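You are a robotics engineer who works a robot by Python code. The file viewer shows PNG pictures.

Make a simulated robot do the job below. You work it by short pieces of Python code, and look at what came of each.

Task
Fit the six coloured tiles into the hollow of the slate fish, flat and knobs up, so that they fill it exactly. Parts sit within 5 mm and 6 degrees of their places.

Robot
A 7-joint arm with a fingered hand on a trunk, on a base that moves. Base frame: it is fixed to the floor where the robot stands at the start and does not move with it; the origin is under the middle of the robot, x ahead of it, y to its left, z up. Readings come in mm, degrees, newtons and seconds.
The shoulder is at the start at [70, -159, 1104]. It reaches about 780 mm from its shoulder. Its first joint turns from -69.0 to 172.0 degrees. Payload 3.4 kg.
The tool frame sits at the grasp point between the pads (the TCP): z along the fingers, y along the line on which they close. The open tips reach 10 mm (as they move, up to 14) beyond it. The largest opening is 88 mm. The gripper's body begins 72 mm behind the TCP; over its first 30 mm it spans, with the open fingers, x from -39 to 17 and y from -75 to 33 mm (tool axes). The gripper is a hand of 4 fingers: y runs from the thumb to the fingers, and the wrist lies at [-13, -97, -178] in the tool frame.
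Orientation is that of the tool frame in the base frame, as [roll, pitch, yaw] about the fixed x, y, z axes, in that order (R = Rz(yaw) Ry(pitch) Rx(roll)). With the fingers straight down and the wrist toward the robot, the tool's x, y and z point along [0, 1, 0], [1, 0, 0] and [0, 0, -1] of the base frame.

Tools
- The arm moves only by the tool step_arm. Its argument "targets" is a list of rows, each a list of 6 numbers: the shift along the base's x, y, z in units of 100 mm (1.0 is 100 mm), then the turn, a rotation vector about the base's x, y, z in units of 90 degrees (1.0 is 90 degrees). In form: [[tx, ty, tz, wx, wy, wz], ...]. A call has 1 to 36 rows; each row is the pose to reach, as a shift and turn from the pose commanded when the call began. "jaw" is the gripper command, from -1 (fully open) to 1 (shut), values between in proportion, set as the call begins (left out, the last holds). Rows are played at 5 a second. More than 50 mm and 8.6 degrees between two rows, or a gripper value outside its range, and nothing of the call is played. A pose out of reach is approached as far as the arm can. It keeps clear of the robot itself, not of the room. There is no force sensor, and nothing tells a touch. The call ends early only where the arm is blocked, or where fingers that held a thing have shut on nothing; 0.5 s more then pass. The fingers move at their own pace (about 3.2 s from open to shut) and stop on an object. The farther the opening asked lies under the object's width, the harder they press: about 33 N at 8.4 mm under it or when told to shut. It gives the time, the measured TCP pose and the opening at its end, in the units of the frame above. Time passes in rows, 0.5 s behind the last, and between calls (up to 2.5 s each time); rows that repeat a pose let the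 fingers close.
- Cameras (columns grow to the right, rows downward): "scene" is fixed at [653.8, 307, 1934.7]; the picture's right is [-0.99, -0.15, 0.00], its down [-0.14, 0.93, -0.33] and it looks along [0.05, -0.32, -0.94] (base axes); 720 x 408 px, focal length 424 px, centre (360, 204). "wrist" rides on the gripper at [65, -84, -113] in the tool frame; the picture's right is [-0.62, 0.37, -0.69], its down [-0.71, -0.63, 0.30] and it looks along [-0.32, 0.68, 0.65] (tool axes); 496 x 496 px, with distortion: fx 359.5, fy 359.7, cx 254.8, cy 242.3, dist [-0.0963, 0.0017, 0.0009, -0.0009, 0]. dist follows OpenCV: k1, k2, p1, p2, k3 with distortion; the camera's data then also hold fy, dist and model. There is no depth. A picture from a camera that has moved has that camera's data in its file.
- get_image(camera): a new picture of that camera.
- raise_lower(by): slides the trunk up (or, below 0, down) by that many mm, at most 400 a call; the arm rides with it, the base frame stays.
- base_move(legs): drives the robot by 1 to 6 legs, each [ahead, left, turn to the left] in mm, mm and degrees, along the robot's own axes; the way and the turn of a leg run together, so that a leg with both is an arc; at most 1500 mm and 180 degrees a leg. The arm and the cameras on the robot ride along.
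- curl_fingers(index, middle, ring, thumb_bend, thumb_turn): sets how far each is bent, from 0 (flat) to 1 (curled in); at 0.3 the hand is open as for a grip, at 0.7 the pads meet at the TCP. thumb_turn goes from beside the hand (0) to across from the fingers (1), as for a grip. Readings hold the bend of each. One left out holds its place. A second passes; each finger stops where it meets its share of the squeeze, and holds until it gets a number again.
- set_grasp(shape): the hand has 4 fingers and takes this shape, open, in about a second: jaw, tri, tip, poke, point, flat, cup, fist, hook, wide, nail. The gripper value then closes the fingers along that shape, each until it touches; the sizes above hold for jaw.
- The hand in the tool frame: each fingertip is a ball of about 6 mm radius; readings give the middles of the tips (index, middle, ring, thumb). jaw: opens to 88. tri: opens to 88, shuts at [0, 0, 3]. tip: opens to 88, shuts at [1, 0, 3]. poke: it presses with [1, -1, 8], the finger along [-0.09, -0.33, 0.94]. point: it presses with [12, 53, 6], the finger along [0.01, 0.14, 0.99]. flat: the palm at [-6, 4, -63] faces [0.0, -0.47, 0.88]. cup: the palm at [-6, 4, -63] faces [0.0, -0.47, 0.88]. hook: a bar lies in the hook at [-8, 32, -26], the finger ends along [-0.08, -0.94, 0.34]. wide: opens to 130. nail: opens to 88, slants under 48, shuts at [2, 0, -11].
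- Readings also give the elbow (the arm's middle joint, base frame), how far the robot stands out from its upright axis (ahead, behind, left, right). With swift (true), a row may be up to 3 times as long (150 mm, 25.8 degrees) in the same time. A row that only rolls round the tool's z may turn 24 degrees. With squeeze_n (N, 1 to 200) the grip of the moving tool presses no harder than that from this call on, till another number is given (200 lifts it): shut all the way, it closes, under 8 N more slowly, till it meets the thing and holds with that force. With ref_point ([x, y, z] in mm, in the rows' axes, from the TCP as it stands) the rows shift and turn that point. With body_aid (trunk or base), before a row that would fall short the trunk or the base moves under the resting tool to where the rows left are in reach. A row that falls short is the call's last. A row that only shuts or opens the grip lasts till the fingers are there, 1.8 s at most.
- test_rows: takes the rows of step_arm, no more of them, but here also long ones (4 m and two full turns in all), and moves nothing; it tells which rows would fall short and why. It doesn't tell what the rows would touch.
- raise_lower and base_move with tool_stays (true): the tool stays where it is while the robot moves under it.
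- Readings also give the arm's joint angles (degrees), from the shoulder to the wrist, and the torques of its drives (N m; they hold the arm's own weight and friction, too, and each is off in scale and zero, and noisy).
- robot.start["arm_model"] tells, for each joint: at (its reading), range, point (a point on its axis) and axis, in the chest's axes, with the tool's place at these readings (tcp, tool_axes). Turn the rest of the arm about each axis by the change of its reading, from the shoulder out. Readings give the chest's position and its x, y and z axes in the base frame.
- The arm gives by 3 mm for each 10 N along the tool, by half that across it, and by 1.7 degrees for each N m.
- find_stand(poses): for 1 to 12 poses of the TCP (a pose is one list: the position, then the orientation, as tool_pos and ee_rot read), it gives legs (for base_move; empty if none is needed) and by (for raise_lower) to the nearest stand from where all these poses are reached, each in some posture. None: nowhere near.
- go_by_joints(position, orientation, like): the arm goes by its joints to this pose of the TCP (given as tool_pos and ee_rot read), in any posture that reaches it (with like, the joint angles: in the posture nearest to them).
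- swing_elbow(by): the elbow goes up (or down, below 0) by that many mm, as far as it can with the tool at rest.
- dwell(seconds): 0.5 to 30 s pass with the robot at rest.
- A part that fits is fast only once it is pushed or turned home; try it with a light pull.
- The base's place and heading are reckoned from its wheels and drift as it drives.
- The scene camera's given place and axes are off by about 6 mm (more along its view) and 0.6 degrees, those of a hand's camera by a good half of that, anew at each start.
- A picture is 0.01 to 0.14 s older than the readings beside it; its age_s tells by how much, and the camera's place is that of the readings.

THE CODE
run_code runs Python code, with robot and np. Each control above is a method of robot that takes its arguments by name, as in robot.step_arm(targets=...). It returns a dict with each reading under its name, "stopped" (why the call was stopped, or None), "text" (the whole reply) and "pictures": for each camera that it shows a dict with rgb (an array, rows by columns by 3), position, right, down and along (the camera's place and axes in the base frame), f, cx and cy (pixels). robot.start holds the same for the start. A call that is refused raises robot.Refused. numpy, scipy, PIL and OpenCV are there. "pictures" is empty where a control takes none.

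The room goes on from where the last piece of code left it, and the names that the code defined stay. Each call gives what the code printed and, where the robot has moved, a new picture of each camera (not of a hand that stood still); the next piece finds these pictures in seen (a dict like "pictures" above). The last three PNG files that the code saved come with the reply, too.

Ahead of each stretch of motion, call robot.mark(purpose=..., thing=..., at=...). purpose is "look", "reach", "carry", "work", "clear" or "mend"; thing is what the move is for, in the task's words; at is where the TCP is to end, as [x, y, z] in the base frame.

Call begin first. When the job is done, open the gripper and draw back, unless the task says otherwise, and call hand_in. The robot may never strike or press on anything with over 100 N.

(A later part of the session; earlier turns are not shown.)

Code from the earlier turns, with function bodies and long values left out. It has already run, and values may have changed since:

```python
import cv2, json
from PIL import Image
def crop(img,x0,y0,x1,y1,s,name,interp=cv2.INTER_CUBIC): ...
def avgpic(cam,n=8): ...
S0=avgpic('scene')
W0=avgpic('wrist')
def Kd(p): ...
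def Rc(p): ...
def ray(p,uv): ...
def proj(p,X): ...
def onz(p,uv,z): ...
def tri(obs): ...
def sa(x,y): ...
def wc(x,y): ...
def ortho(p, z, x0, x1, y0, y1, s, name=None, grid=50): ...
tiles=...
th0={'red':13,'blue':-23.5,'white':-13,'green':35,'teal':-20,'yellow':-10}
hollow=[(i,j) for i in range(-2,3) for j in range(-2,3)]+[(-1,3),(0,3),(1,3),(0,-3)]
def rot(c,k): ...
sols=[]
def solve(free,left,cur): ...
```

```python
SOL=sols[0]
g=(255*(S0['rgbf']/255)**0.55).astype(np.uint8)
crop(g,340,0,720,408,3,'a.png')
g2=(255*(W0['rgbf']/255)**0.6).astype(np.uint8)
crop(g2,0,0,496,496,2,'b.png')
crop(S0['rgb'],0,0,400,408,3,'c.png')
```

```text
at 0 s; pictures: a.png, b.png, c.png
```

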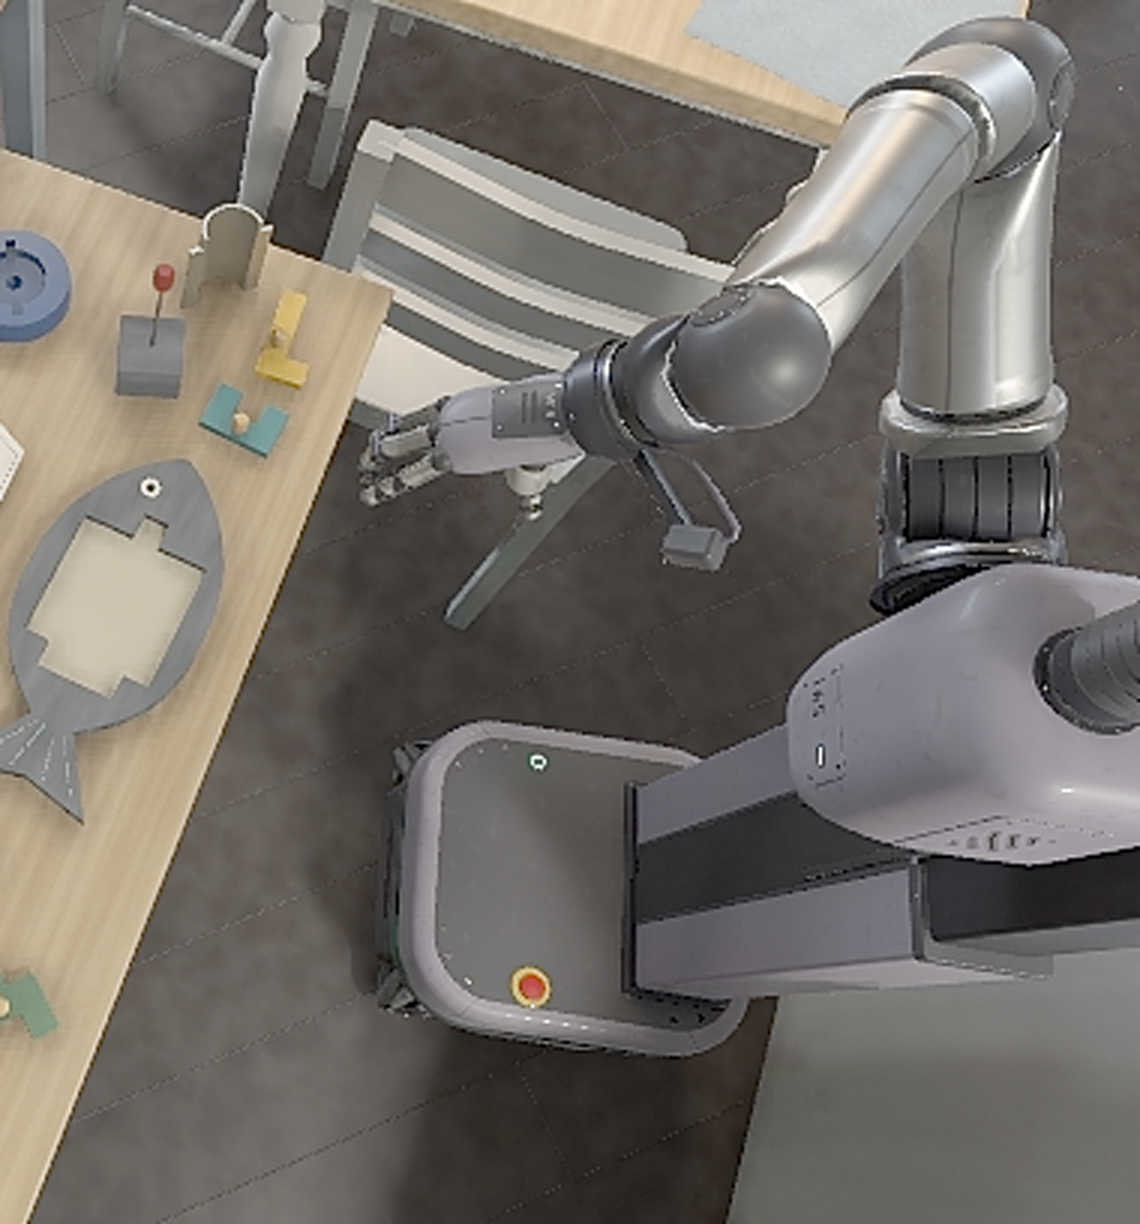

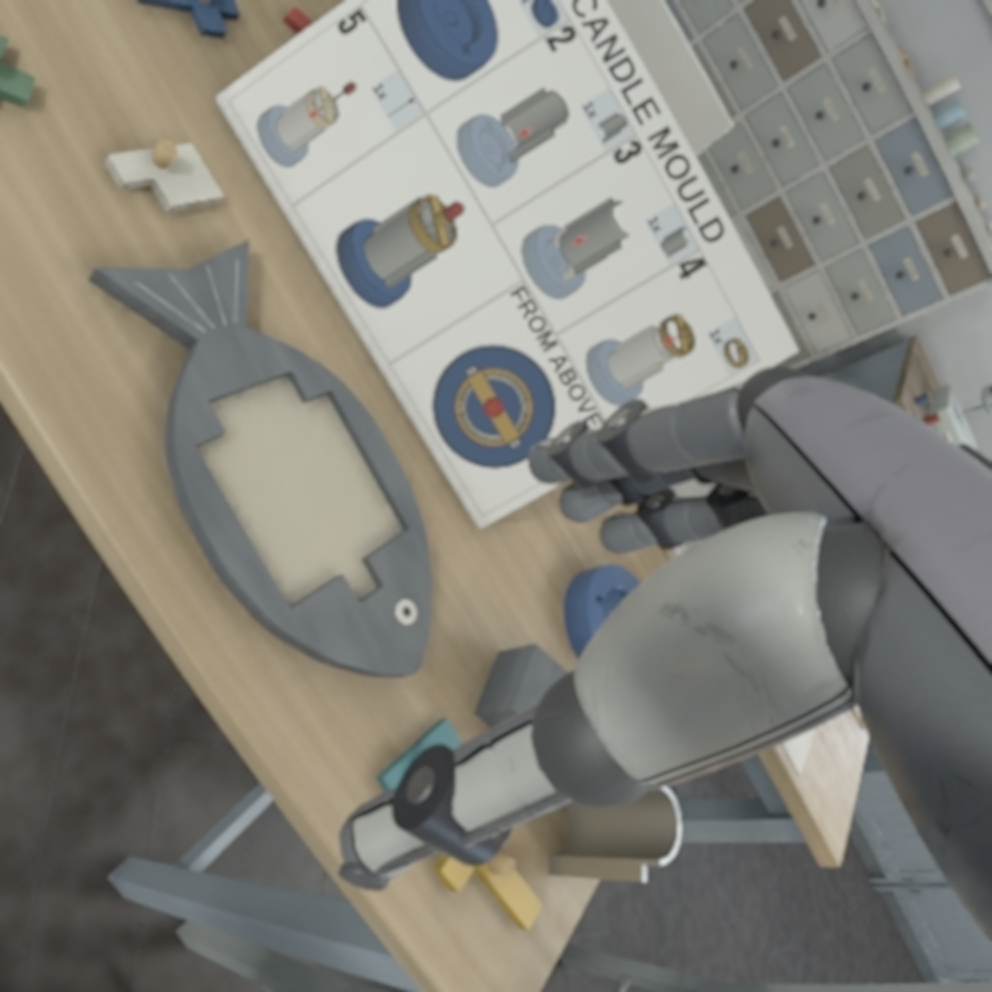

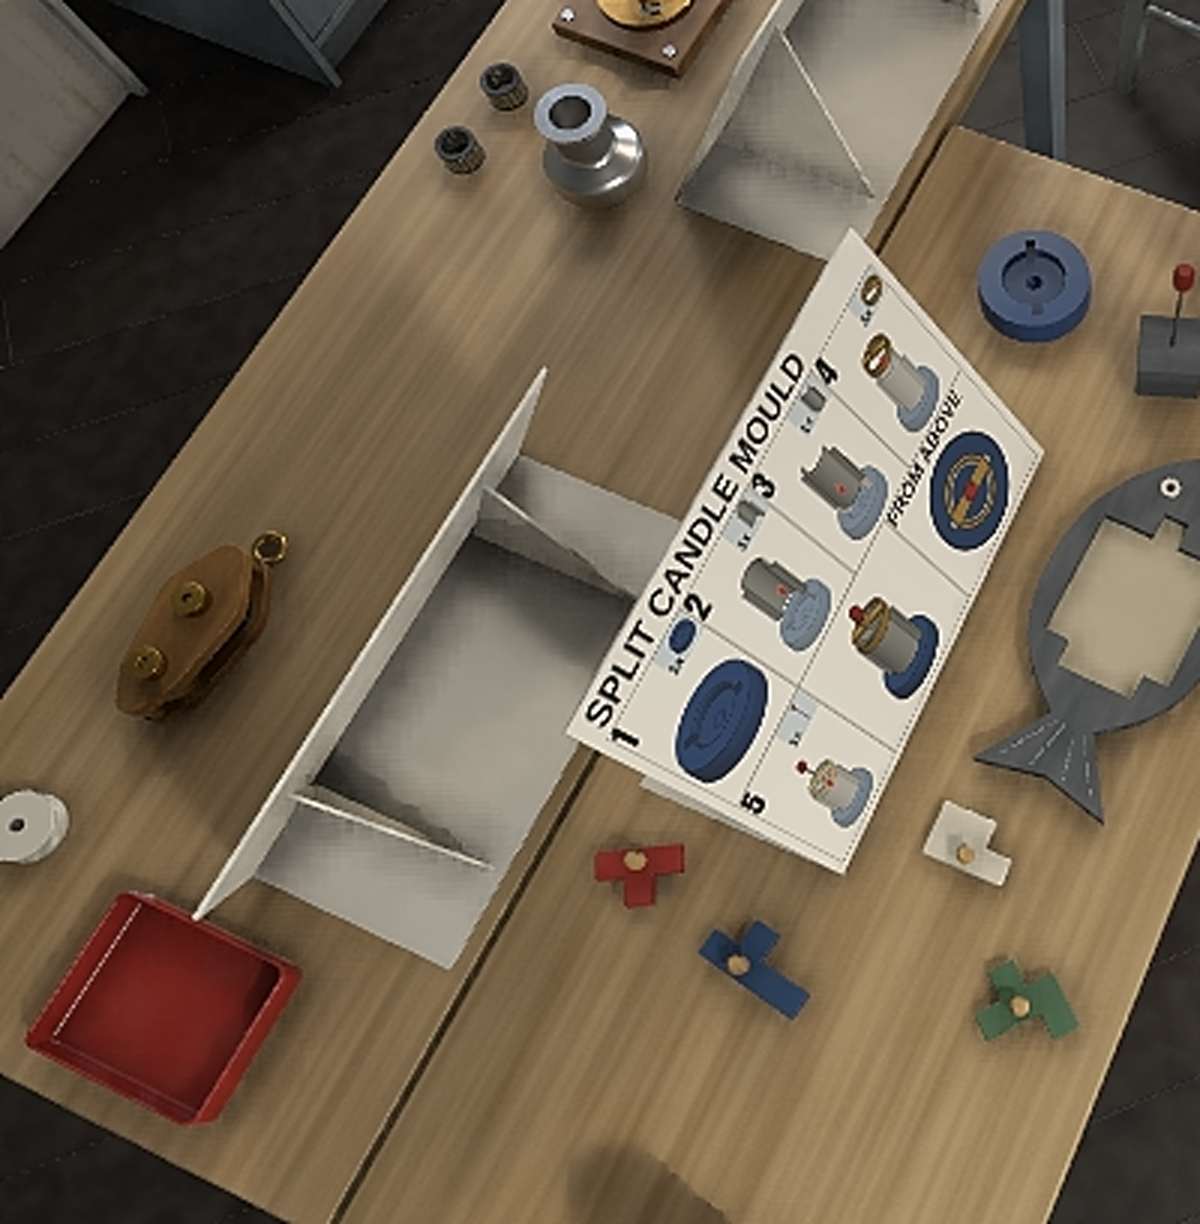

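```python
def s3(x,y): return np.array([340+(x+.5)/3-.5,(y+.5)/3-.5])
def s3c(x,y): return np.array([(x+.5)/3-.5,(y+.5)/3-.5])
def w2(x,y): return np.array([(x+.5)/2-.5,(y+.5)/2-.5])
np.set_printoptions(precision=2,suppress=True,linewidth=160)
print('chair foot',onz(S0,[s3(455,625)],0))
print('chair foot2 (wrist)',onz(W0,[w2(120,875),w2(185,935)],0))
print('panel',onz(S0,[s3(775,1000),s3(726,1220)],0))
for z in (0,100,250,300):print('base',z,onz(S0,[s3(378,1000),s3(395,750),s3(410,870),s3(625,785),s3(625,990),s3(500,722),s3(600,1048)],z).round().tolist())
print('seat',onz(S0,[s3(355,400),s3(600,455)],450))
print('sign top right',tri([(S0,s3c(851,228)),(W0,w2(800,350))]))
print('sign bot right',tri([(S0,s3c(1045,452)),(W0,w2(481,528))]))
print('sign bot left',tri([(S0,s3c(845,874)),(W0,w2(216,97))]))
print('table corner',onz(S0,[s3(393,290),s3(30,1220)],862))
print('mould', tri([(S0,sa(648,130)),(W0,w2(645,877))]))
print('yellow knob', tri([(S0,sa(663,312)),(W0,w2(503,861))]))
print('chest front',onz(S0,[s3(790,730)],1100))
```

```text
chair foot [[ 127.77 -431.48    0.  ]]
chair foot2 (wrist) [[ 481.31 -388.31    0.  ]
 [ 462.15 -536.4     0.  ]]
panel [[-363.42   75.9     0.  ]
 [-288.08  382.17   -0.  ]]
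base 0 [[208.0, 164.0, 0.0], [209.0, -212.0, 0.0], [174.0, -31.0, 0.0], [-144.0, -211.0, 0.0], [-147.0, 95.0, 0.0], [50.0, -282.0, 0.0], [-112.0, 182.0, 0.0]]
base 100 [[231.0, 172.0, 100.0], [232.0, -185.0, 100.0], [199.0, -13.0, 100.0], [-103.0, -184.0, 100.0], [-106.0, 106.0, 100.0], [81.0, -251.0, 100.0], [-73.0, 188.0, 100.0]]
base 250 [[266.0, 183.0, 250.0], [267.0, -145.0, 250.0], [236.0, 13.0, 250.0], [-41.0, -144.0, 250.0], [-44.0, 123.0, 250.0], [128.0, -205.0, 250.0], [-13.0, 198.0, 250.0]]
base 300 [[277.0, 186.0, 300.0], [278.0, -131.0, 300.0], [249.0, 22.0, 300.0], [-21.0, -130.0, 300.0], [-23.0, 128.0, 300.0], [143.0, -190.0, 300.0], [6.0, 201.0, 300.0]]
seat [[ 396.21 -552.32  450.  ]
 [  77.17 -520.87  450.  ]]
sign top right (array([ 914.58, -243.57, 1125.97]), [array([-0.3,  1. ]), array([1.2, 0.8])])
sign bot right (array([ 768.07, -208.54,  860.73]), [array([-0.2,  1.4]), array([1.9, 1.1])])
sign bot left (array([866.35, 202.34, 866.46]), [array([0.7, 1.8]), array([2.9, 1.3])])
table corner [[ 440.35 -440.57  862.  ]
 [ 658.8   430.2   862.  ]]
mould (array([ 575.64, -429.61,  945.1 ]), [array([-0.4,  0.6]), array([0.9, 1.1])])
yellow knob (array([ 548.79, -363.37,  867.54]), [array([-0.6,  1.1]), array([1.7, 1.7])])
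chest front [[ 199.92   28.8  1100.  ]]
at 0 s; pictures: none, as the robot has not moved
```

```python
from scipy.spatial.transform import Rotation as Rot, Slerp
from scipy.optimize import least_squares
def Rz(a): return Rot.from_euler('z',a,degrees=True).as_matrix()
RT0=np.array([[0,1,0],[1,0,0],[0,0,-1.]]).T
def Rtool(phi): return Rz(phi)@RT0
def eul(phi): return [180,0,(90+phi+180)%360-180]
CELL=24.
fishc=np.array([662,-74.]); fth=-17.5
pk={'red':(1037,218),'blue':(937,282),'white':(772,169),'green':(707,279),'teal':(575,-260),'yellow':(550,-356)}
pl={n:fishc+Rz(fth)[:2,:2]@np.array(SOL[n][1])*CELL for n in SOL}
dth={n:(fth+90*SOL[n][0]-th0[n]+180)%360-180 for n in SOL}
print(pl,dth)
phi_pick={'red':-20,'blue':0,'white':50,'green':-50,'teal':-30,'yellow':-120}
def poses(names):
    out=[]
    for n in names:
        out.append([*pk[n],882,*eul(phi_pick[n])]); out.append([*pl[n],885,*eul(phi_pick[n]+dth[n])])
    return [[float(v) for v in o] for o in out]
for names in (list(pk),['teal','yellow'],['white','green'],['red','blue'],['teal','yellow','white','green']):
    try: print(names,robot.find_stand(poses=poses(names))['text'])
    except Exception as e: print(names,e)
AM=robot.start['arm_model']
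q0=np.array(AM['at']);QR=np.array(AM['range']);AP=np.array(AM['point']);AX=np.array(AM['axis']);AX/=np.linalg.norm(AX,axis=1,keepdims=True)
def rodr(ax,a):
    K=np.array([[0,-ax[2],ax[1]],[ax[2],0,-ax[0]],[-ax[1],ax[0],0]]);return np.eye(3)+np.sin(a)*K+(1-np.cos(a))*K@K
def fk(q):
    R=np.eye(3);t=np.zeros(3);pts=[]
    for i in range(7):
        pts.append(R@AP[i]+t)
        Ri=rodr(AX[i],np.radians(q[i]-q0[i])); t=R@(AP[i]-Ri@AP[i])+t; R=R@Ri
    return R@np.array(AM['tcp'])+t, R@np.array(AM['tool_axes']).T, np.array(pts)
print(fk(q0)); print(fk(np.zeros(7)))
```

```text
{'blue': array([ 647.57, -119.78]), 'yellow': array([616.22, -59.57]), 'white': array([669.22, -51.11]), 'teal': array([683.65,  -5.33]), 'green': array([ 677.67, -104.11]), 'red': array([715.  , -65.54])} {'blue': 6.0, 'yellow': 172.5, 'white': -94.5, 'teal': 2.5, 'green': 127.5, 'red': 59.5}
['red', 'blue', 'white', 'green', 'teal', 'yellow'] legs: [[375.0, 300.0, 0.0]]
by: 100.0
['teal', 'yellow'] legs: [[150.0, 0.0, 0.0]]
by: 0.0
['white', 'green'] legs: [[225.0, 225.0, 0.0]]
by: 0.0
['red', 'blue'] legs: [[450.0, 300.0, 0.0]]
by: 0.0
['teal', 'yellow', 'white', 'green'] legs: [[225.0, 225.0, 0.0]]
by: 0.0
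(array([453.6, -53. ,  88.3]), array([[ 0.,  1.,  0.],
       [ 1., -0., -0.],
       [-0.,  0., -1.]]), array([[  69.6,  -91. ,    0.4],
       [  69.6, -157.7,    0.5],
       [ 100.4, -206.9,   61. ],
       [ 190. , -300.8,  210.3],
       [ 253. , -233.5,  243.1],
       [ 356.6,  -65.5,  266.1],
       [ 389.7,  -65.5,  222.1]]))
(array([  40.47, -146.06, -771.79]), array([[ 0. ,  0.8, -0.6],
       [ 1. , -0. , -0. ],
       [-0. , -0.6, -0.8]]), array([[  69.6 ,  -91.  ,    0.4 ],
       [  69.62, -157.7 ,    0.44],
       [  69.66, -157.79,  -83.41],
       [  41.16, -158.01, -279.17],
       [  69.9 , -158.14, -372.7 ],
       [  69.94, -158.38, -571.41],
       [  69.96, -158.52, -626.47]]))
at 0 s; pictures: scene, wrist
```

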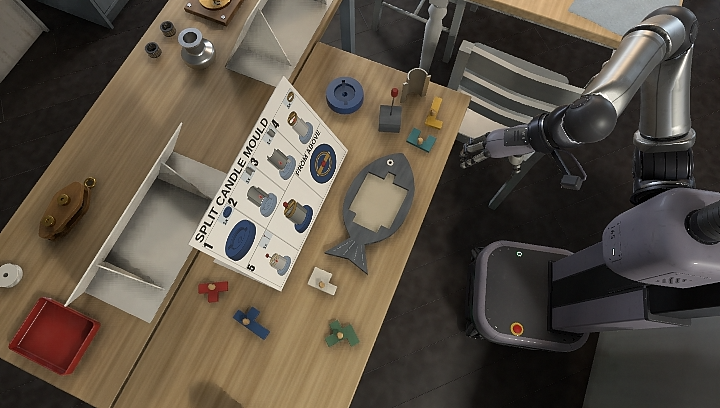

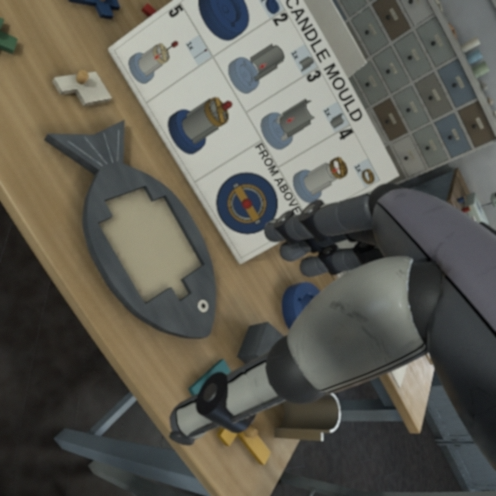

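```python
# analytic-ish IK by swivel, using zero-config axes
_,R0z,P0=fk(np.zeros(7))
def axes0():
    R=np.eye(3);out=[]
    for i in range(7):
        out.append(R@AX[i]); R=R@rodr(AX[i],np.radians(-q0[i]))
    return np.array(out)
A0=axes0();print(A0)
SH=np.array([69.6,-157.7,0.5]); WT=np.array([-12.5,-97,-178.])
Eo=np.array([-28.5,0,-279.7]);Wo=np.array([28.7,0,-292.2])
q4s=np.linspace(12,150,300); ds=np.array([np.linalg.norm(Eo+rodr(np.round(A0[3]),np.radians(a))@Wo) for a in q4s])
def ik_all(pos,R,stand):
    bx,by,h,zc=stand
    Rb=Rz(h); p=Rb.T@(np.array(pos)-[bx,by,zc]); R=Rb.T@R
    w=p+R@WT-SH; d=np.linalg.norm(w)
    if d>ds[0] or d<ds[-1]: return None
    q4=np.interp(d,ds[::-1],q4s[::-1]); R4=rodr(np.round(A0[3]),np.radians(q4)); w0=Eo+R4@Wo
    Ra=Rot.align_vectors([w/d],[w0/np.linalg.norm(w0)])[0]
    sw=np.radians(np.arange(0,360,4))
    R3=Rot.from_rotvec(np.outer(sw,w/d))*Ra
    sg=np.round(A0).sum(1)
    e=R3.as_euler('YXZ',degrees=True)*sg[:3]
    Rw=(R3*Rot.from_matrix(R4)).inv()*Rot.from_matrix(R@R0z.T)
    f=Rw.as_euler('ZYZ' if abs(A0[5][1])>.5 else 'ZXZ',degrees=True)
    outs=[]
    for ee in (e,np.c_[e[:,0]+180,180-e[:,1],e[:,2]+180]):
      for ff in (f,np.c_[f[:,0]+180,-f[:,1],f[:,2]+180]):
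        Q=np.c_[ee,np.full(len(e),q4),ff*sg[4:]]; Q=(Q+180)%360-180; outs.append(Q)
    Q=np.vstack(outs); el=np.tile((R3.apply(Eo)+SH)@Rb.T+[bx,by,zc],(4,1))
    m=np.minimum(Q-QR[:,0],QR[:,1]-Q).min(1)
    return Q,m,el
Q,m,el=ik_all([455.1,-55.8,1191.5],RT0,(0.3,-1.2,0,1103.4))
i=np.argmin(np.abs(Q-q0).sum(1));print(Q[i],q0,el[i])
def best(pos,phi,stand):
    r=ik_all(pos,Rtool(phi),stand)
    if r is None: return -99,None,None
    Q,m,el=r; m=np.where((el[:,2]>1030)&(Q[:,5]>0),m,-98); i=np.argmax(m); return m[i],Q[i],el[i]
def table(stand):
    print(stand); print('      ',*['%4d'%p for p in range(-165,121,15)])
    for n,p in list(pk.items())+[('fish',fishc)]:
        print('%6s'%n,*['%4d'%best([*p,885],ph,stand)[0] for ph in range(-165,121,15)])
for st in [(170,100,0,1150),(200,150,0,1200),(375,300,0,1200),(380,400,-14,1180),(420,420,-14,1180)]: table(st)
```

```text
[[ 0. -1.  0.]
 [-1. -0. -0.]
 [ 0. -0. -1.]
 [ 0.  1. -0.]
 [ 0. -0. -1.]
 [-0. -1.  0.]
 [ 0. -0. -1.]]
[ 153.71   35.76   63.9   102.62  109.36   76.48 -120.41] [ 152.97   35.98   65.03  102.76  108.74   77.23 -119.92] [ 188.3  -301.6  1315.23]
(170, 100, 0, 1150)
       -165 -150 -135 -120 -105  -90  -75  -60  -45  -30  -15    0   15   30   45   60   75   90  105  120
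   red  -99  -99  -99  -99  -99  -99  -99  -99  -99  -99  -99  -99  -99  -99  -99  -99  -99  -99  -99  -99
  blue  -99  -99  -99  -99  -99  -99  -99  -99  -99  -99  -99  -99  -99  -99  -99  -99  -99  -99  -99  -99
 white  -99  -99  -99  -99  -99  -99  -99    4   16   23   29   34   38   34   12   23   34   25  -99  -99
 green  -99  -99  -99  -99  -99  -99  -99  -99   -4    5   12   18   23   27   27   11   23   22   11  -99
  teal   31   37   40   38   33   27   22   19   17   17   19   23   28   34   41   42   41   35   30   27
yellow   33   40   37   37   37   32   28   26   26   28   31   37   43   46   44   39   33   27   22   19
  fish   21   24   29   33   36   39   41   34   29   26   24   24   26   31   36   38   47   47   39   32
(200, 150, 0, 1200)
       -165 -150 -135 -120 -105  -90  -75  -60  -45  -30  -15    0   15   30   45   60   75   90  105  120
   red  -99  -99  -99  -99  -99  -99  -99  -99  -99  -99  -99  -99  -99  -99  -99  -99  -99  -99  -99  -99
  blue  -99  -99  -99  -99  -99  -99  -99  -99  -99  -99  -99  -99  -99  -99  -99  -99  -99  -99  -99  -99
 white  -99  -99  -99  -99  -99  -99   15   22   28   34   40   45   49   45   23   26   41   41   31  -99
 green  -99  -99  -99  -99  -99  -99   -3    6   13   19   24   30   34   38   37   13   26   35   30   21
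  teal   37   43   45   41   35   29   25   22   22   23   26   31   36   43   50   46   40   35   31   27
yellow   38   45   44   44   43   38   35   34   34   37   42   48   52   50   45   37   30   24   19   16
  fish   28   32   37   40   42   42   35   30   25   23   22   23   26   31   37   43   48   44   40   34
(375, 300, 0, 1200)
       -165 -150 -135 -120 -105  -90  -75  -60  -45  -30  -15    0   15   30   45   60   75   90  105  120
   red  -99  -99  -99  -99  -99  -99  -99   19   31   39   44   47   28   22   30   21  -99  -99  -99  -99
  blue  -99  -99  -99  -99  -99   17   23   28   33   39   45   51   51   49   31   29   42   48   41   20
 white   33   36   36   36   37   31   25   19   15   11    8    8    9   12   16   21   27   33   39   44
 green   37   33   30   29   26   26   26   21   16   11    6    3    2    2    4    7   12   17   23   28
  teal   37   35   39   35   31   28   28   29   33   38   44   46   43   40   37   30   26   23   22   23
yellow   46   50   42   39   50   50   51   53   58   53   49   45   40  -99  -99  -99  -99  -99  -99  -99
  fish   35   30   24   19   13    9    6    4    4    6    9   13   19   24   30   35   40   41   38   35
(380, 400, -14, 1180)
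       -165 -150 -135 -120 -105  -90  -75  -60  -45  -30  -15    0   15   30   45   60   75   90  105  120
   red  -99  -99  -99  -99  -99  -99  -99  -99   21   29   34   26   14   28  -99  -99  -99  -99  -99  -99
  blue  -99  -99  -99  -99    4   15   22   28   34   40   46   50   45   24   23   38   43   35  -99  -99
 white   30   33   33   35   37   32   26   21   17   14   14   15   18   22   28   34   41   47   41   36
 green   34   32   29   29   28   25   19   14    9    4    2    0    1    3    7   12   18   23   29   34
  teal   41   47   43   43   46   49   51   52   56   57   55   52   43   26  -99  -99  -99  -99  -99  -99
yellow  -99  -99   36   49   56   42   48   55   47   32  -99  -99  -99  -99  -99  -99  -99  -99  -99  -99
  fish   40   43   41   35   29   24   21   20   20   23   27   33   39   46   47   41   36   30   27   25
(420, 420, -14, 1180)
       -165 -150 -135 -120 -105  -90  -75  -60  -45  -30  -15    0   15   30   45   60   75   90  105  120
   red  -99  -99  -99  -99  -99  -99   19   29   36   42   46   41   20   22   40  -99  -99  -99  -99  -99
  blue  -99  -99    8   14   18   23   27   33   38   44   43   43   44   38   29   37   50   46   37   27
 white   34   38   39   35   29   23   17   12    9    7    7    8   12   16   22   28   34   40   42   37
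 green   33   31   28   24   20   15   10    4    0   -3  -99  -99   -5   -3    0    5   10   16   20   25
  teal   44   44   41   41   47   52   53   56   60   56   53   48   34  -99  -99  -99  -99  -99  -99  -99
yellow  -99  -99   30   45   52   49   48   47   36  -99  -99  -99  -99  -99  -99  -99  -99  -99  -99  -99
  fish   40   39   36   30   25   21   18   18   20   23   28   33   40   47   46   39   34   29   27   26
at 0 s; pictures: none, as the robot has not moved
```

```python
LOG=[]
def show(r):
    global ST
    ST=r; LOG.append({k:v for k,v in r.items() if k!='pictures'})
    print('t',r['time_s'],'stop',r['stopped'],'pos',r['tool_pos'],'rot',r['ee_rot'],'w',r['gripper_width'])
    print('  q',r['joint angles'],'tq',r['joint torques'],'base',r['robot x, y, heading'],'chest',r['chest position'])
    print('  tips',r['fingertips'],r['bend'])
    return r
VIEWS=[]
def snap(name,n=6):
    w=avgpic('wrist',n); w['tool_pos']=np.array(ST['tool_pos']); w['ee_rot']=np.array(ST['ee_rot']); w['tips']=np.array(ST['fingertips']); w['name']=name; w['base']=ST['robot x, y, heading']
    VIEWS.append(w); return w
ST=robot.start
W0['tool_pos']=np.array(ST['tool_pos']);W0['ee_rot']=np.array(ST['ee_rot']);W0['tips']=np.array(ST['fingertips']);W0['name']='start';VIEWS.append(W0)
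robot.mark(purpose='reach',thing='teal tile',at=[575,-260,882])
r=show(robot.base_move(legs=[[195,135,0]]))
print(r['text'])
W1=snap('A0')
r=show(robot.raise_lower(by=75,tool_stays=True))
W2=snap('A1')
```

```text
t 2.2 stop None pos [651.1, 79.2, 1190.2] rot [-179.9, -0.1, 90.2] w 87.9
  q [153.0, 36.1, 65.0, 102.8, 108.7, 77.2, -119.9] tq [7.44, -1.58, 3.27, -4.62, -0.26, -0.26, 0.21] base [196.9, 136.0, 0.0] chest [196.9, 134.3, 1104.1]
  tips [[4.8, 49.6, 1.6], [-8.9, 49.8, 3.2], [-22.4, 50.4, -0.8], [0.9, -50.1, 1.0]] [0.3, 0.3, 0.3, 0.3, 0.97]
time_s: 2.2
tool_pos: [651.1, 79.2, 1190.2]
ee_rot: [-179.9, -0.1, 90.2]
gripper_width: 87.9
shape: jaw
bend: [0.3, 0.3, 0.3, 0.3, 0.97]
fingertips: [[4.8, 49.6, 1.6], [-8.9, 49.8, 3.2], [-22.4, 50.4, -0.8], [0.9, -50.1, 1.0]]
joint angles: [153.0, 36.1, 65.0, 102.8, 108.7, 77.2, -119.9]
joint torques: [7.44, -1.58, 3.27, -4.62, -0.26, -0.26, 0.21]
elbow: [384.7, -169.0, 1313.1]
trunk travel left (down, up): [-726.0, 114.0]
robot x, y, heading: [196.9, 136.0, 0.0]
stands out: [519.0, 249.0, 261.0, 376.0]
chest position: [196.9, 134.3, 1104.1]
chest axes: [[1.0, 0.0012, -0.0008], [-0.0012, 1.0, 0.0008], [0.0008, -0.0008, 1.0]]
t 3.8 stop None pos [649.6, 80.7, 1190.6] rot [-180.0, -0.1, 90.2] w 87.9
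  q [149.8, 38.9, 60.2, 114.7, 100.6, 69.5, -110.7] tq [7.35, -1.02, 3.34, -4.59, -0.27, -0.24, 0.18] base [197.1, 136.1, 0.0] chest [196.3, 134.3, 1177.2]
  tips [[4.8, 49.6, 1.6], [-8.9, 49.8, 3.2], [-22.4, 50.4, -0.8], [0.9, -50.1, 1.0]] [0.3, 0.3, 0.3, 0.3, 0.97]
at 4 s; pictures: scene, wrist
```

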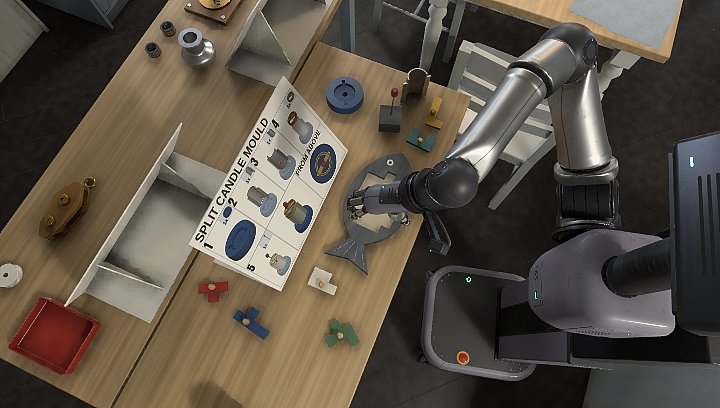

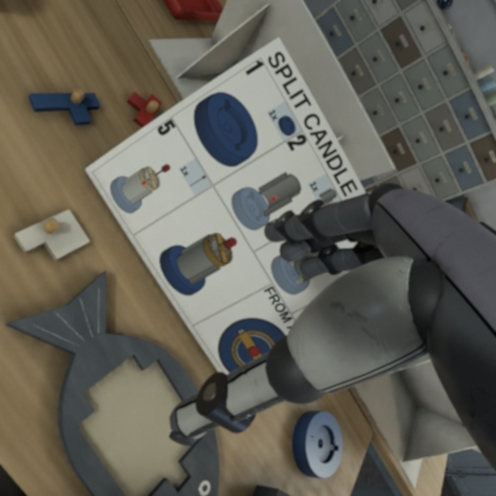

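```python
CMD={'p':np.array([650.3,80.0,1190.4]),'R':Rtool(0.2)}
def toR(x): return Rtool(x) if np.isscalar(x) else np.array(x)
def mkrows(wps,vmax=42,wmax=8.0,ease=True,blend=0,nmin=1):
    P=[CMD['p']]+[np.array(w[0],float) for w in wps]; Rs=[CMD['R']]+[toR(w[1]) for w in wps]
    dp=[];dr=[];acc=np.zeros(3)
    for i in range(len(P)-1):
        rv=Rot.from_matrix(Rs[i+1]@Rs[i].T).as_rotvec()
        L=max(np.linalg.norm(P[i+1]-P[i])/vmax,np.degrees(np.linalg.norm(rv))/wmax,1e-3)
        n=max(2,int(L*40))
        for t in np.arange(n)/n: dp.append(P[i]+(P[i+1]-P[i])*t); dr.append(acc+rv*t)
        acc=acc+rv
    dp.append(P[-1]);dr.append(acc); D=np.c_[np.array(dp),np.array(dr)]
    if blend:
        k=min(int(blend*40),len(D)-2); E=np.vstack([2*D[0]-D[k:0:-1],D,2*D[-1]-D[-2:-k-2:-1]])
        ker=np.hanning(2*k+1);ker/=ker.sum(); D=np.array([np.convolve(E[:,j],ker,'valid') for j in range(6)]).T
    s=np.r_[0,np.cumsum(np.maximum(np.linalg.norm(np.diff(D[:,:3],axis=0),axis=1)/vmax,np.degrees(np.linalg.norm(np.diff(D[:,3:],axis=0),axis=1))/wmax))]
    L=s[-1]; n=nmin
    while True:
        v=np.ones(n)
        if ease and n>=3: v[0]=v[-1]=.45
        if ease and n>=6: v[0]=v[-1]=.35; v[1]=v[-2]=.75
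        if v.sum()>=L: break
        n+=1
    ss=np.cumsum(v)/v.sum()*L
    rows=[]
    for x in ss:
        d=np.array([np.interp(x,s,D[:,j]) for j in range(6)])
        rows.append([*((d[:3]-CMD['p'])/100),*(np.degrees(d[3:])/90)])
    return [[float(v) for v in r] for r in rows]
def play(rows,**kw):
    r=robot.step_arm(targets=rows,**kw)
    last=np.array(rows[-1])
    CMD['p']=CMD['p']+last[:3]*100; CMD['R']=Rot.from_rotvec(np.radians(last[3:]*90)).as_matrix()@CMD['R']
    show(r); LOG[-1]['cmd']=CMD['p'].copy(); LOG[-1]['cmdR']=CMD['R'].copy()
    Rm=Rot.from_euler('xyz',r['ee_rot'],degrees=True).as_matrix()
    print('  cmd',CMD['p'],'meas-cmd',np.array(r['tool_pos'])-CMD['p'],np.degrees(Rot.from_matrix(Rm@CMD['R'].T).as_rotvec()),'rows',len(rows),'elbow',r['elbow'])
    if r['stopped']: print(r['text'])
    return r
def go(wps,vmax=42,wmax=8.0,blend=0,nmin=1,hold=0,**kw):
    rows=mkrows(wps,vmax,wmax,True,blend,nmin); rows+= [rows[-1]]*hold
    return play(rows,**kw)
_snap=snap
def snap(name,n=6):
    w=_snap(name,n); w['cmd']=CMD['p'].copy(); w['cmdR']=CMD['R'].copy(); return w
rows=mkrows([((605,-125,1025),15)])
print(robot.test_rows(targets=rows)['text'])
robot.mark(purpose='reach',thing='teal tile',at=[575,-260,882])
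show(robot.set_grasp(shape='tri'))
r=go([((605,-125,1025),15)],jaw=0.1)
W3=snap('overfish')
crop(W3['rgb'],0,0,496,496,2.4,'a.png')
```

```text
every row is in reach
fingertips at the last pose, as now bent (base frame): [[650.0, -106.0, 1024.0], [655.0, -119.0, 1023.0], [659.0, -133.0, 1026.0], [556.0, -136.0, 1025.0]]
t 4.7 stop None pos [650.2, 80.6, 1191.1] rot [-180.0, -0.1, 90.2] w 86.1
  q [149.9, 38.9, 60.3, 114.6, 100.7, 69.6, -110.8] tq [7.89, -1.7, 3.49, -4.4, -0.29, -0.22, 0.21] base [197.0, 136.0, 0.0] chest [196.3, 134.2, 1176.9]
  tips [[8.1, 49.0, 1.8], [-6.9, 49.6, 3.7], [-20.6, -6.6, -44.6], [0.9, -50.1, 1.0]] [0.31, 0.3, 0.93, 0.3, 0.97]
t 7.8 stop None pos [604.0, -123.1, 1025.7] rot [179.8, -0.3, 104.8] w 38.9
  q [149.7, 101.7, 40.9, 132.3, 76.2, 69.4, -158.5] tq [3.71, -6.3, 4.59, -0.06, -0.13, -0.36, 0.19] base [197.1, 136.1, 0.0] chest [197.5, 134.7, 1176.7]
  tips [[7.5, 25.2, 2.7], [-7.1, 25.7, 3.2], [-20.8, -5.5, -45.8], [-0.1, -27.0, 2.8]] [0.52, 0.52, 0.95, 0.53, 1.0]
  cmd [ 605. -125. 1025.] meas-cmd [-1.   1.9  0.7] [ 0.34 -0.12 -0.2 ] rows 9 elbow [265.8, -299.5, 1133.1]
at 8 s; pictures: scene, wrist, a.png
```

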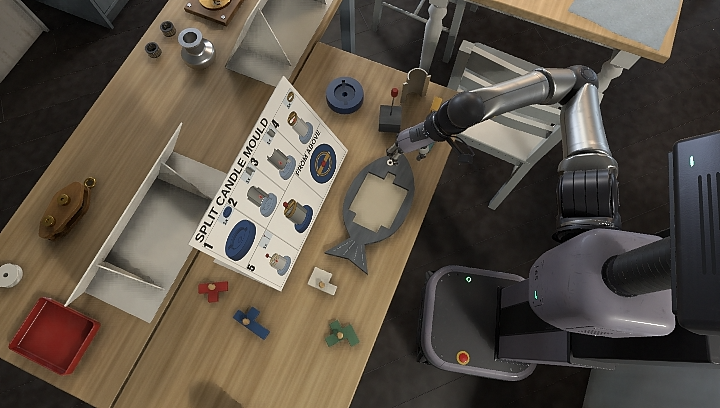

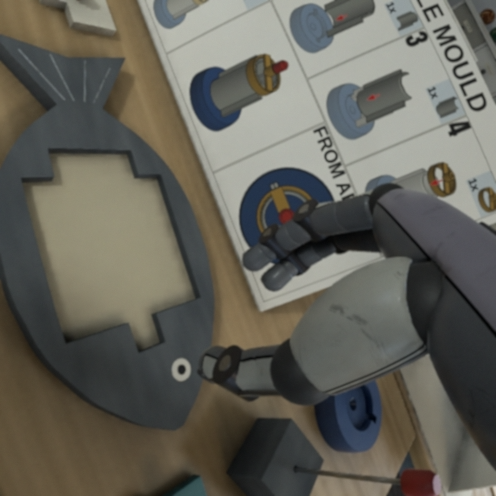

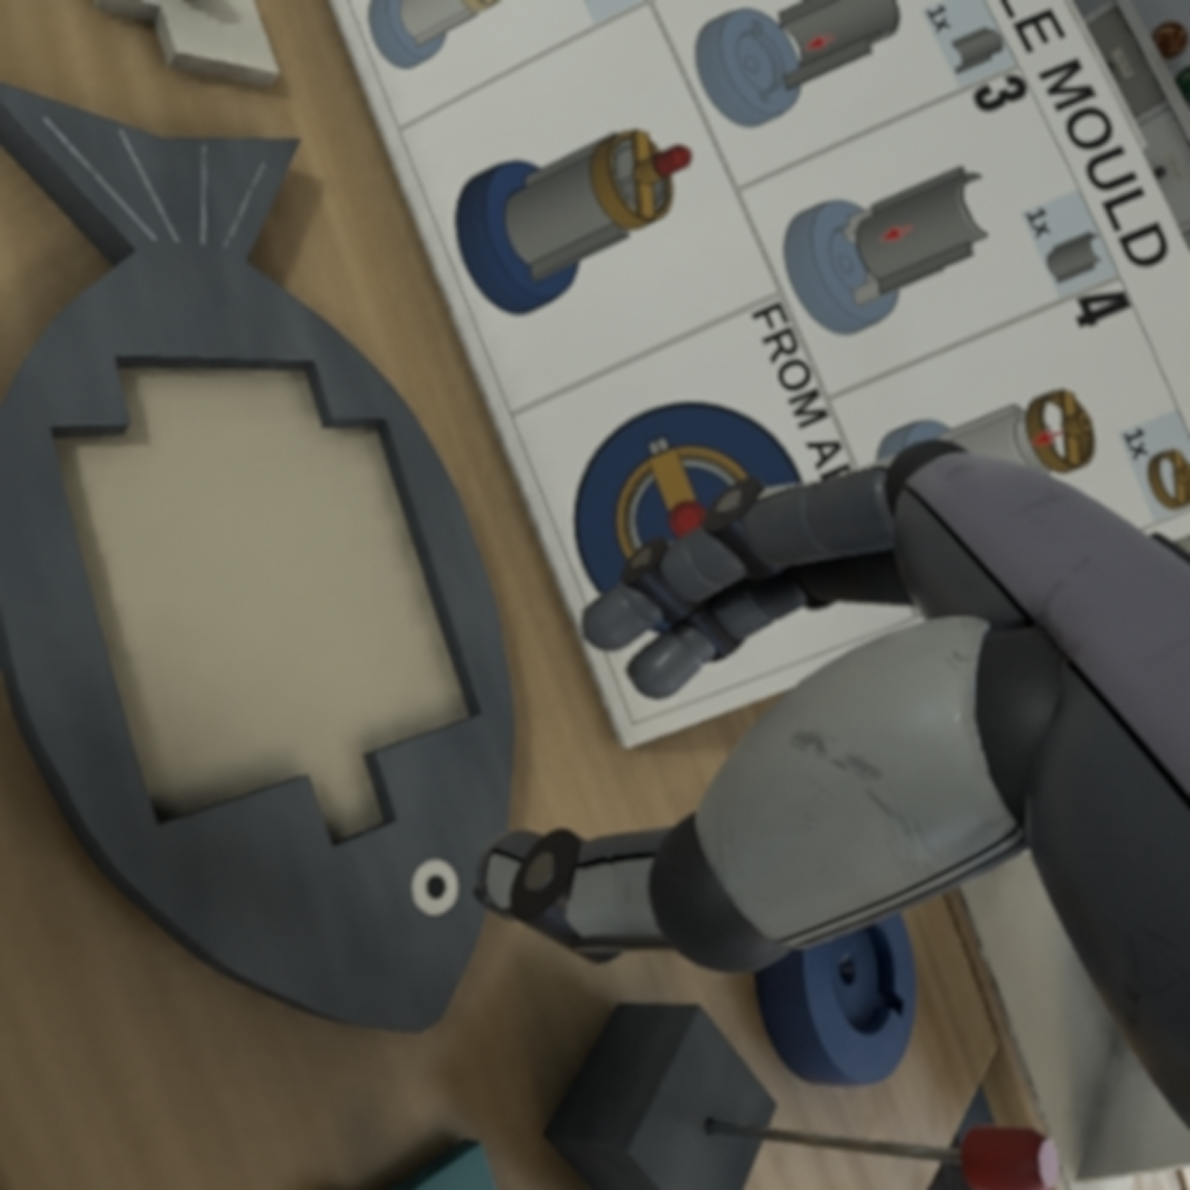

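```python
from scipy.ndimage import map_coordinates, gaussian_filter1d
def outline(cells):
    E={}
    S=set(cells)
    for (i,j) in S:
        c=[(2*i-1,2*j-1),(2*i+1,2*j-1),(2*i+1,2*j+1),(2*i-1,2*j+1)]
        for k,nb in enumerate([(i,j-1),(i+1,j),(i,j+1),(i-1,j)]):
            if nb not in S: E[c[k]]=c[(k+1)%4]
    p=min(E);L=[p]
    while E[L[-1]]!=p:L.append(E[L[-1]])
    L=np.array(L)/2.; a=L-np.roll(L,1,0);b=np.roll(L,-1,0)-L
    keep=np.abs(a[:,0]*b[:,1]-a[:,1]*b[:,0])>.1
    V=L[keep];a=a[keep];b=b[keep]
    N=np.c_[a[:,1],-a[:,0]]+np.c_[b[:,1],-b[:,0]]
    return V,N
OUT={n:outline(c) for n,c in tiles.items()};OUT['fish']=outline(hollow)
G=dict(cell=24.,shr=0.7,gap=0.7,th=8.,dep=5.,kr=7.,kh=15.,zt=870.,zf=873.)
def poly(n,G):
    V,N=OUT[n]; return V*G['cell']+N*(G['gap'] if n=='fish' else -G['shr'])
def inpoly(P,V):
    x,y=P[:,0][:,None],P[:,1][:,None];a=V;b=np.roll(V,-1,0)
    with np.errstate(all='ignore'):
        c=((a[:,1]>y)!=(b[:,1]>y))&(x<(b[:,0]-a[:,0])*(y-a[:,1])/(b[:,1]-a[:,1])+a[:,0])
    return c.sum(1)%2==1
def lpts(n,G,e,t,lev):
    V=poly(n,G);P=V[e]*(1-t[:,None])+V[(e+1)%len(V)]*t[:,None]
    return np.c_[P,-lev*(G['dep'] if n=='fish' else G['th'])]
def occluded(X,C,objs,G):
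    d=C-X; d=d/np.abs(d[:,2:3]); occ=np.zeros(len(X),bool)
    for n,(R,t) in objs.items():
        if np.min(np.linalg.norm(X-t,axis=1))>150: continue
        for h in np.r_[0.5,np.arange(1.5,34,1.5)]:
            L=(X+d*h-t)@R
            if n=='fish':
                if h<16: occ|=(L[:,2]<-.1)&(np.abs(L[:,0])<85)&(np.abs(L[:,1])<130)&~inpoly(L,poly(n,G))
            else:
                m=(L[:,2]<0)&(L[:,2]>-G['th'])
                if m.any(): occ|=m&inpoly(L,poly(n,G))
                occ|=(L[:,2]>=0)&(L[:,2]<G['kh']+2)&(np.hypot(L[:,0],L[:,1])<G['kr']+2)
    return occ
# nominal hand-eye
def Rrep(w): return Rot.from_euler('xyz',w['ee_rot'],degrees=True).as_matrix()
for w in VIEWS: print(w['name'],Rrep(w).T@(w['position']-w['tool_pos']),np.degrees(Rot.from_matrix(Rrep(w).T@Rc(w)).as_rotvec()))
HEt=np.mean([Rrep(w).T@(w['position']-w['tool_pos']) for w in VIEWS],0)
HER=Rot.from_matrix([Rrep(w).T@Rc(w) for w in VIEWS]).mean().as_matrix()
def mkcam(w,R,t):
    c={k:w[k] for k in('f','cx','cy','fy','dist','rgb','rgbf') if k in w}; c.update(position=t,right=R[:,0],down=R[:,1],along=R[:,2]); return c
def handmask(w):
    m=np.zeros(w['rgb'].shape[:2],np.uint8)
    if 'tips' not in w: return w.get('mask',m)
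    c=mkcam(w,HER,HEt); uv=proj(c,w['tips']).astype(int)
    cv2.fillPoly(m,[np.array([(262,365),(285,320),(320,275),(300,250),(300,195),(365,185),(390,176),(440,195),(496,220),(496,480),(425,365),(330,405),(290,412)])],1)
    for i,(tg,th) in enumerate([((300,222),38),((330,250),38),(None,0),((285,368),54)]):
        if tg: cv2.line(m,tuple(map(int,uv[i])),tg,1,th)
    cv2.line(m,tuple(map(int,uv[3])),(int(uv[3][0])+10,int(uv[3][1])+15),1,50)
    return m
def measure(w,cam,objs,G,names,rng=4,step=2.0,ming=3,levs=(0,1),endm=2.5):
    img=w['rgbf'];hm=handmask(w);H,W=hm.shape;out=[]
    for n in names:
        R,t=objs[n];V=poly(n,G);es=[];ts=[];ls=[]
        Cl=(cam['position']-t)@R
        for e in range(len(V)):
            a,b=V[e],V[(e+1)%len(V)];L=np.linalg.norm(b-a);nr=np.array([b[1]-a[1],a[0]-b[0]])/L*(-1 if n=='fish' else 1)
            tt=np.arange(endm,L-endm+.01,step)/L
            for lev in levs:
                if lev==1 and (Cl[:2]-a)@nr<=0: continue
                es+=[e]*len(tt);ts+=list(tt);ls+=[lev if (Cl[:2]-a)@nr>0 else -1]*len(tt)
        e=np.array(es);tt=np.array(ts);kind=np.array(ls);lev=np.maximum(kind,0)
        X=lpts(n,G,e,tt,lev)@R.T+t; Xc=(X-cam['position'])@Rc(cam)
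        uv=proj(cam,X);uv2=proj(cam,lpts(n,G,e,tt+.01,lev)@R.T+t)
        tg=uv2-uv;tg/=np.linalg.norm(tg,axis=1,keepdims=True);nn=np.c_[tg[:,1],-tg[:,0]]
        ww=((proj(cam,lpts(n,G,e,tt,1-lev)@R.T+t)-uv)*nn).sum(1)
        ok=(Xc[:,2]>30)&(np.hypot(Xc[:,0],Xc[:,1])<1.3*Xc[:,2])&(uv[:,0]>rng+2)&(uv[:,0]<W-rng-3)&(uv[:,1]>rng+2)&(uv[:,1]<H-rng-3)
        ok&=(kind<0)|(np.abs(ww)>(3.0 if 'tips' in w else 1.5))
        if not ok.any(): continue
        ok[ok]&=hm[uv[ok,1].astype(int),uv[ok,0].astype(int)]==0
        if not ok.any(): continue
        ok[ok]&=~occluded(X[ok],cam['position'],objs,G)
        if not ok.any(): continue
        e,tt,lev,kind,uv,nn,tg,ww=[a[ok] for a in(e,tt,lev,kind,uv,nn,tg,ww)]
        s=np.arange(-rng-2,rng+2.01,.25); prof=0
        for o in(-1.5,0,1.5):
            P=uv[:,None]+nn[:,None]*s[None,:,None]+tg[:,None]*o*(1 if 'tips' in w else .4)
            prof=prof+np.stack([map_coordinates(img[...,c],[P[...,1],P[...,0]],order=1,mode='nearest') for c in range(3)],-1)/3
        g=np.linalg.norm(gaussian_filter1d(prof,2.4,axis=1,order=1),axis=2)*4
        pkm=np.zeros_like(g,bool);pkm[:,1:-1]=(g[:,1:-1]>=g[:,:-2])&(g[:,1:-1]>g[:,2:])
        al=(np.abs(s)<=rng)[None]&((kind<0)[:,None]|(s[None]*np.sign(ww)[:,None]<np.abs(ww)[:,None]*.5))
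        gg=np.where(pkm&al,g,0);i=np.clip(gg.argmax(1),1,len(s)-2);k=np.arange(len(i))
        a,b,c=g[k,i-1],g[k,i],g[k,i+1];off=s[i]+.25*np.clip(.5*(a-c)/(a-2*b+c-1e-9),-1,1)
        ok=gg.max(1)>ming
        if ok.sum(): out.append(dict(n=n,e=e[ok],t=tt[ok],lev=lev[ok],kind=kind[ok],uv=(uv+nn*off[:,None])[ok],nn=nn[ok],g=b[ok]))
    return out
def resid(m,cam,objs,G):
    R,t=objs[m['n']]
    return ((proj(cam,lpts(m['n'],G,m['e'],m['t'],m['lev'])@R.T+t)-m['uv'])*m['nn']).sum(1)
def overlay(w,cam,objs,G,name,ms=(),box=None,s=None,gam=.75,lines=True):
    H,W=w['rgb'].shape[:2]
    if box is None: box=(0,0,W,H)
    x0,y0,x1,y1=box; s=s or 1200/max(x1-x0,y1-y0)
    im=cv2.resize((255*(w['rgbf'][y0:y1,x0:x1]/255)**gam).astype(np.uint8),None,fx=s,fy=s,interpolation=cv2.INTER_CUBIC)
    T=lambda uv:np.round(((uv-[x0,y0]+.5)*s-.5)*16).clip(-1e6,1e6).astype(np.int32)
    def pl_(X,col):
        Xc=(X-cam['position'])@Rc(cam)
        if (Xc[:,2]<20).any() or (np.hypot(Xc[:,0],Xc[:,1])>1.8*Xc[:,2]).any(): return
        cv2.polylines(im,[T(proj(cam,X))],False,col,1,cv2.LINE_AA,4)
    for n,(R,t) in objs.items():
        if not lines: break
        V=poly(n,G)
        for e in range(len(V)):
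            for lev,col in((1,(0,160,255)),(0,(255,255,0))):
                pl_(lpts(n,G,np.full(6,e),np.linspace(0,1,6),np.full(6,lev))@R.T+t,col)
        if n!='fish':
            a=np.linspace(0,2*np.pi,40)
            for z in(0,G['kh']): pl_(np.c_[G['kr']*np.cos(a),G['kr']*np.sin(a),np.full(40,z)]@R.T+t,(255,0,255))
    for m in ms:
        for p in T(m['uv']): cv2.circle(im,tuple(map(int,p)),24,(255,0,0),-1,cv2.LINE_AA,4)
    Image.fromarray(im).save(name)
def flat(x,y,th,z): return (Rz(th),np.array([x,y,z],float))
def u24(x,y): return np.array([(x+.5)/2.4-.5,(y+.5)/2.4-.5])
c2=[(116,356),(313,362),(386,420),(481,715),(366,754),(393,820),(334,846),(307,777),(160,824),(51,428)]
c3=[(-1.5,3.5),(1.5,3.5),(2.5,2.5),(2.5,-2.5),(.5,-2.5),(.5,-3.5),(-.5,-3.5),(-.5,-2.5),(-2.5,-2.5),(-2.5,2.5)]
def f(x):
    P=np.array(c3)*24+np.sign(c3)*x[6]; R=Rot.from_euler('xyz',[x[4],x[5],x[2]],degrees=True).as_matrix()
    return (proj(W3,np.c_[P,np.zeros(10)]@R.T+[x[0],x[1],x[3]])-np.array([u24(*c) for c in c2])).ravel()
o=least_squares(f,[662,-74,-17.5,873,0,0,.5]);print(o.x,o.fun)
objs={'fish':flat(*o.x[:4])}
ms=measure(W3,W3,objs,G,['fish'])
overlay(W3,W3,objs,G,'a.png',ms,box=(0,120,260,380))
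```

```text
start [  66.14  -85.89 -111.58] [-44.96  43.59 128.51]
A0 [  66.69  -85.07 -113.14] [-44.97  43.56 128.6 ]
A1 [  65.29  -84.07 -111.69] [-44.98  43.69 128.49]
overfish [  65.35  -85.41 -111.56] [-44.98  43.6  128.37]
[657.35 -67.93 -17.42 879.64   0.9    0.27  -0.58] [ 0.07  0.12  0.1  -0.18 -0.38 -0.06 -0.99 -0.01  1.76 -0.59 -0.31  0.78 -0.62  0.41  1.02 -1.45 -0.96  0.58  0.29  0.31]
at 8 s; pictures: a.png
```

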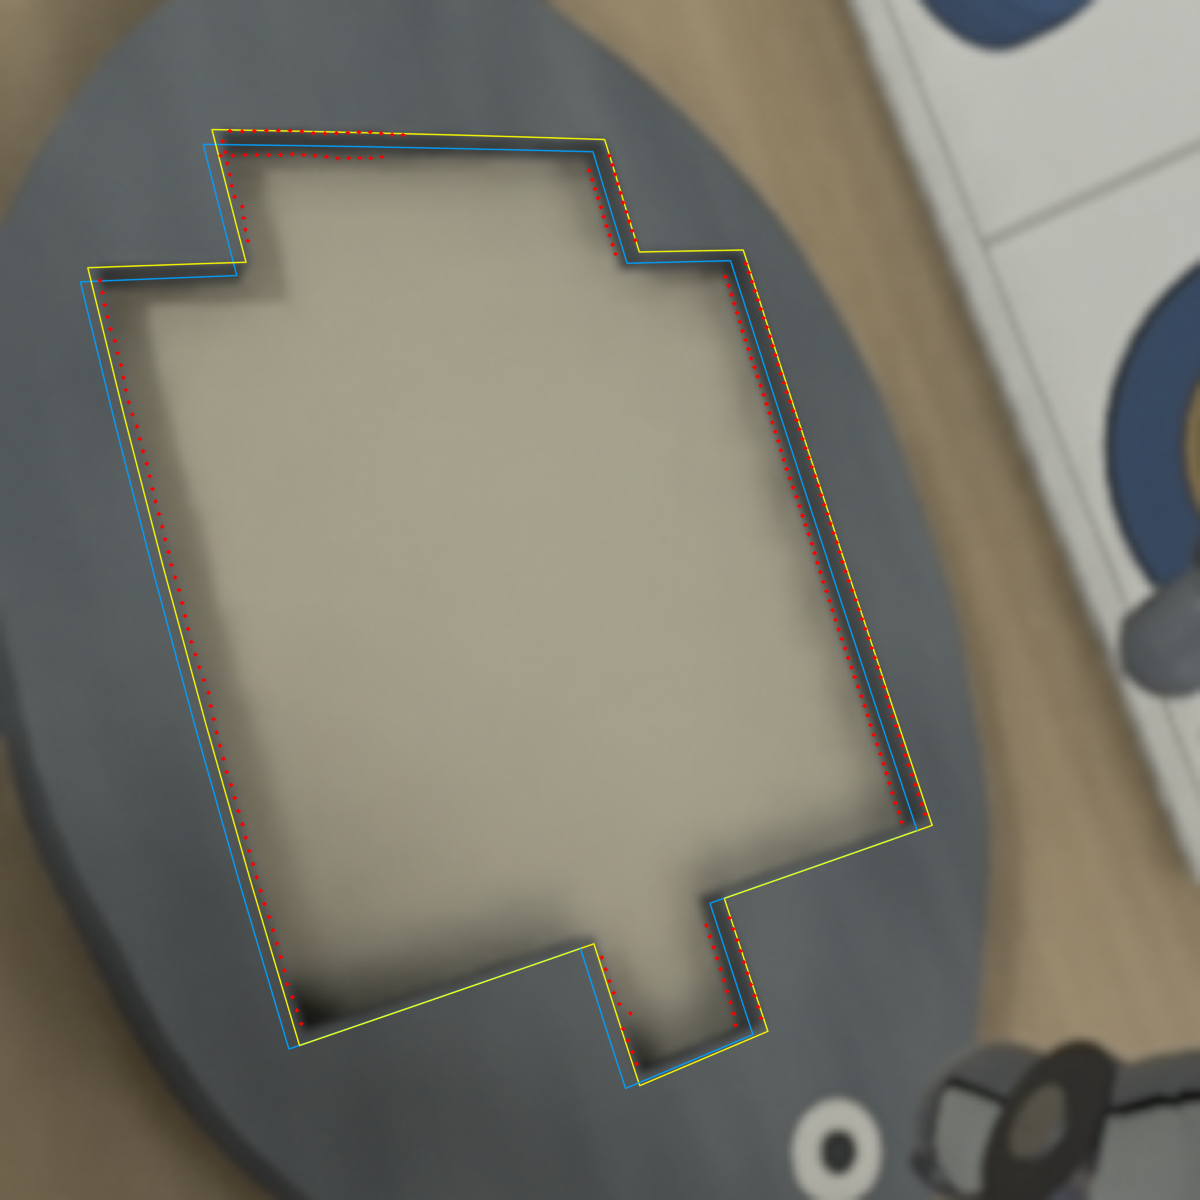

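```python
rows=mkrows([((578,-245,960),-32),((574,-256,930),-38)],blend=1)
print(robot.test_rows(targets=rows)['text'])
r=play(rows)
W4=snap('tealhover')
crop(W4['rgb'],0,0,496,496,2.4,'a.png')
```

```text
every row is in reach
fingertips at the last pose, as now bent (base frame): [[597.0, -264.0, 928.0], [589.0, -276.0, 928.0], [556.0, -267.0, 977.0], [552.0, -238.0, 928.0]]
t 10.2 stop None pos [574.3, -252.9, 930.7] rot [180.0, -0.2, 52.1] w 38.9
  q [140.0, 118.7, 37.6, 129.8, 38.2, 79.1, -121.4] tq [2.8, -5.9, 4.01, 1.07, -0.34, -0.27, 0.17] base [197.1, 136.1, 0.0] chest [195.1, 134.7, 1179.2]
  tips [[7.5, 25.2, 2.7], [-7.1, 25.7, 3.2], [-20.8, -5.5, -45.8], [-0.1, -27.0, 2.8]] [0.52, 0.52, 0.95, 0.53, 1.0]
  cmd [ 574. -256.  930.] meas-cmd [0.3 3.1 0.7] [ 0.16 -0.12  0.1 ] rows 9 elbow [207.6, -276.5, 1073.9]
at 10 s; pictures: scene, wrist, a.png
```

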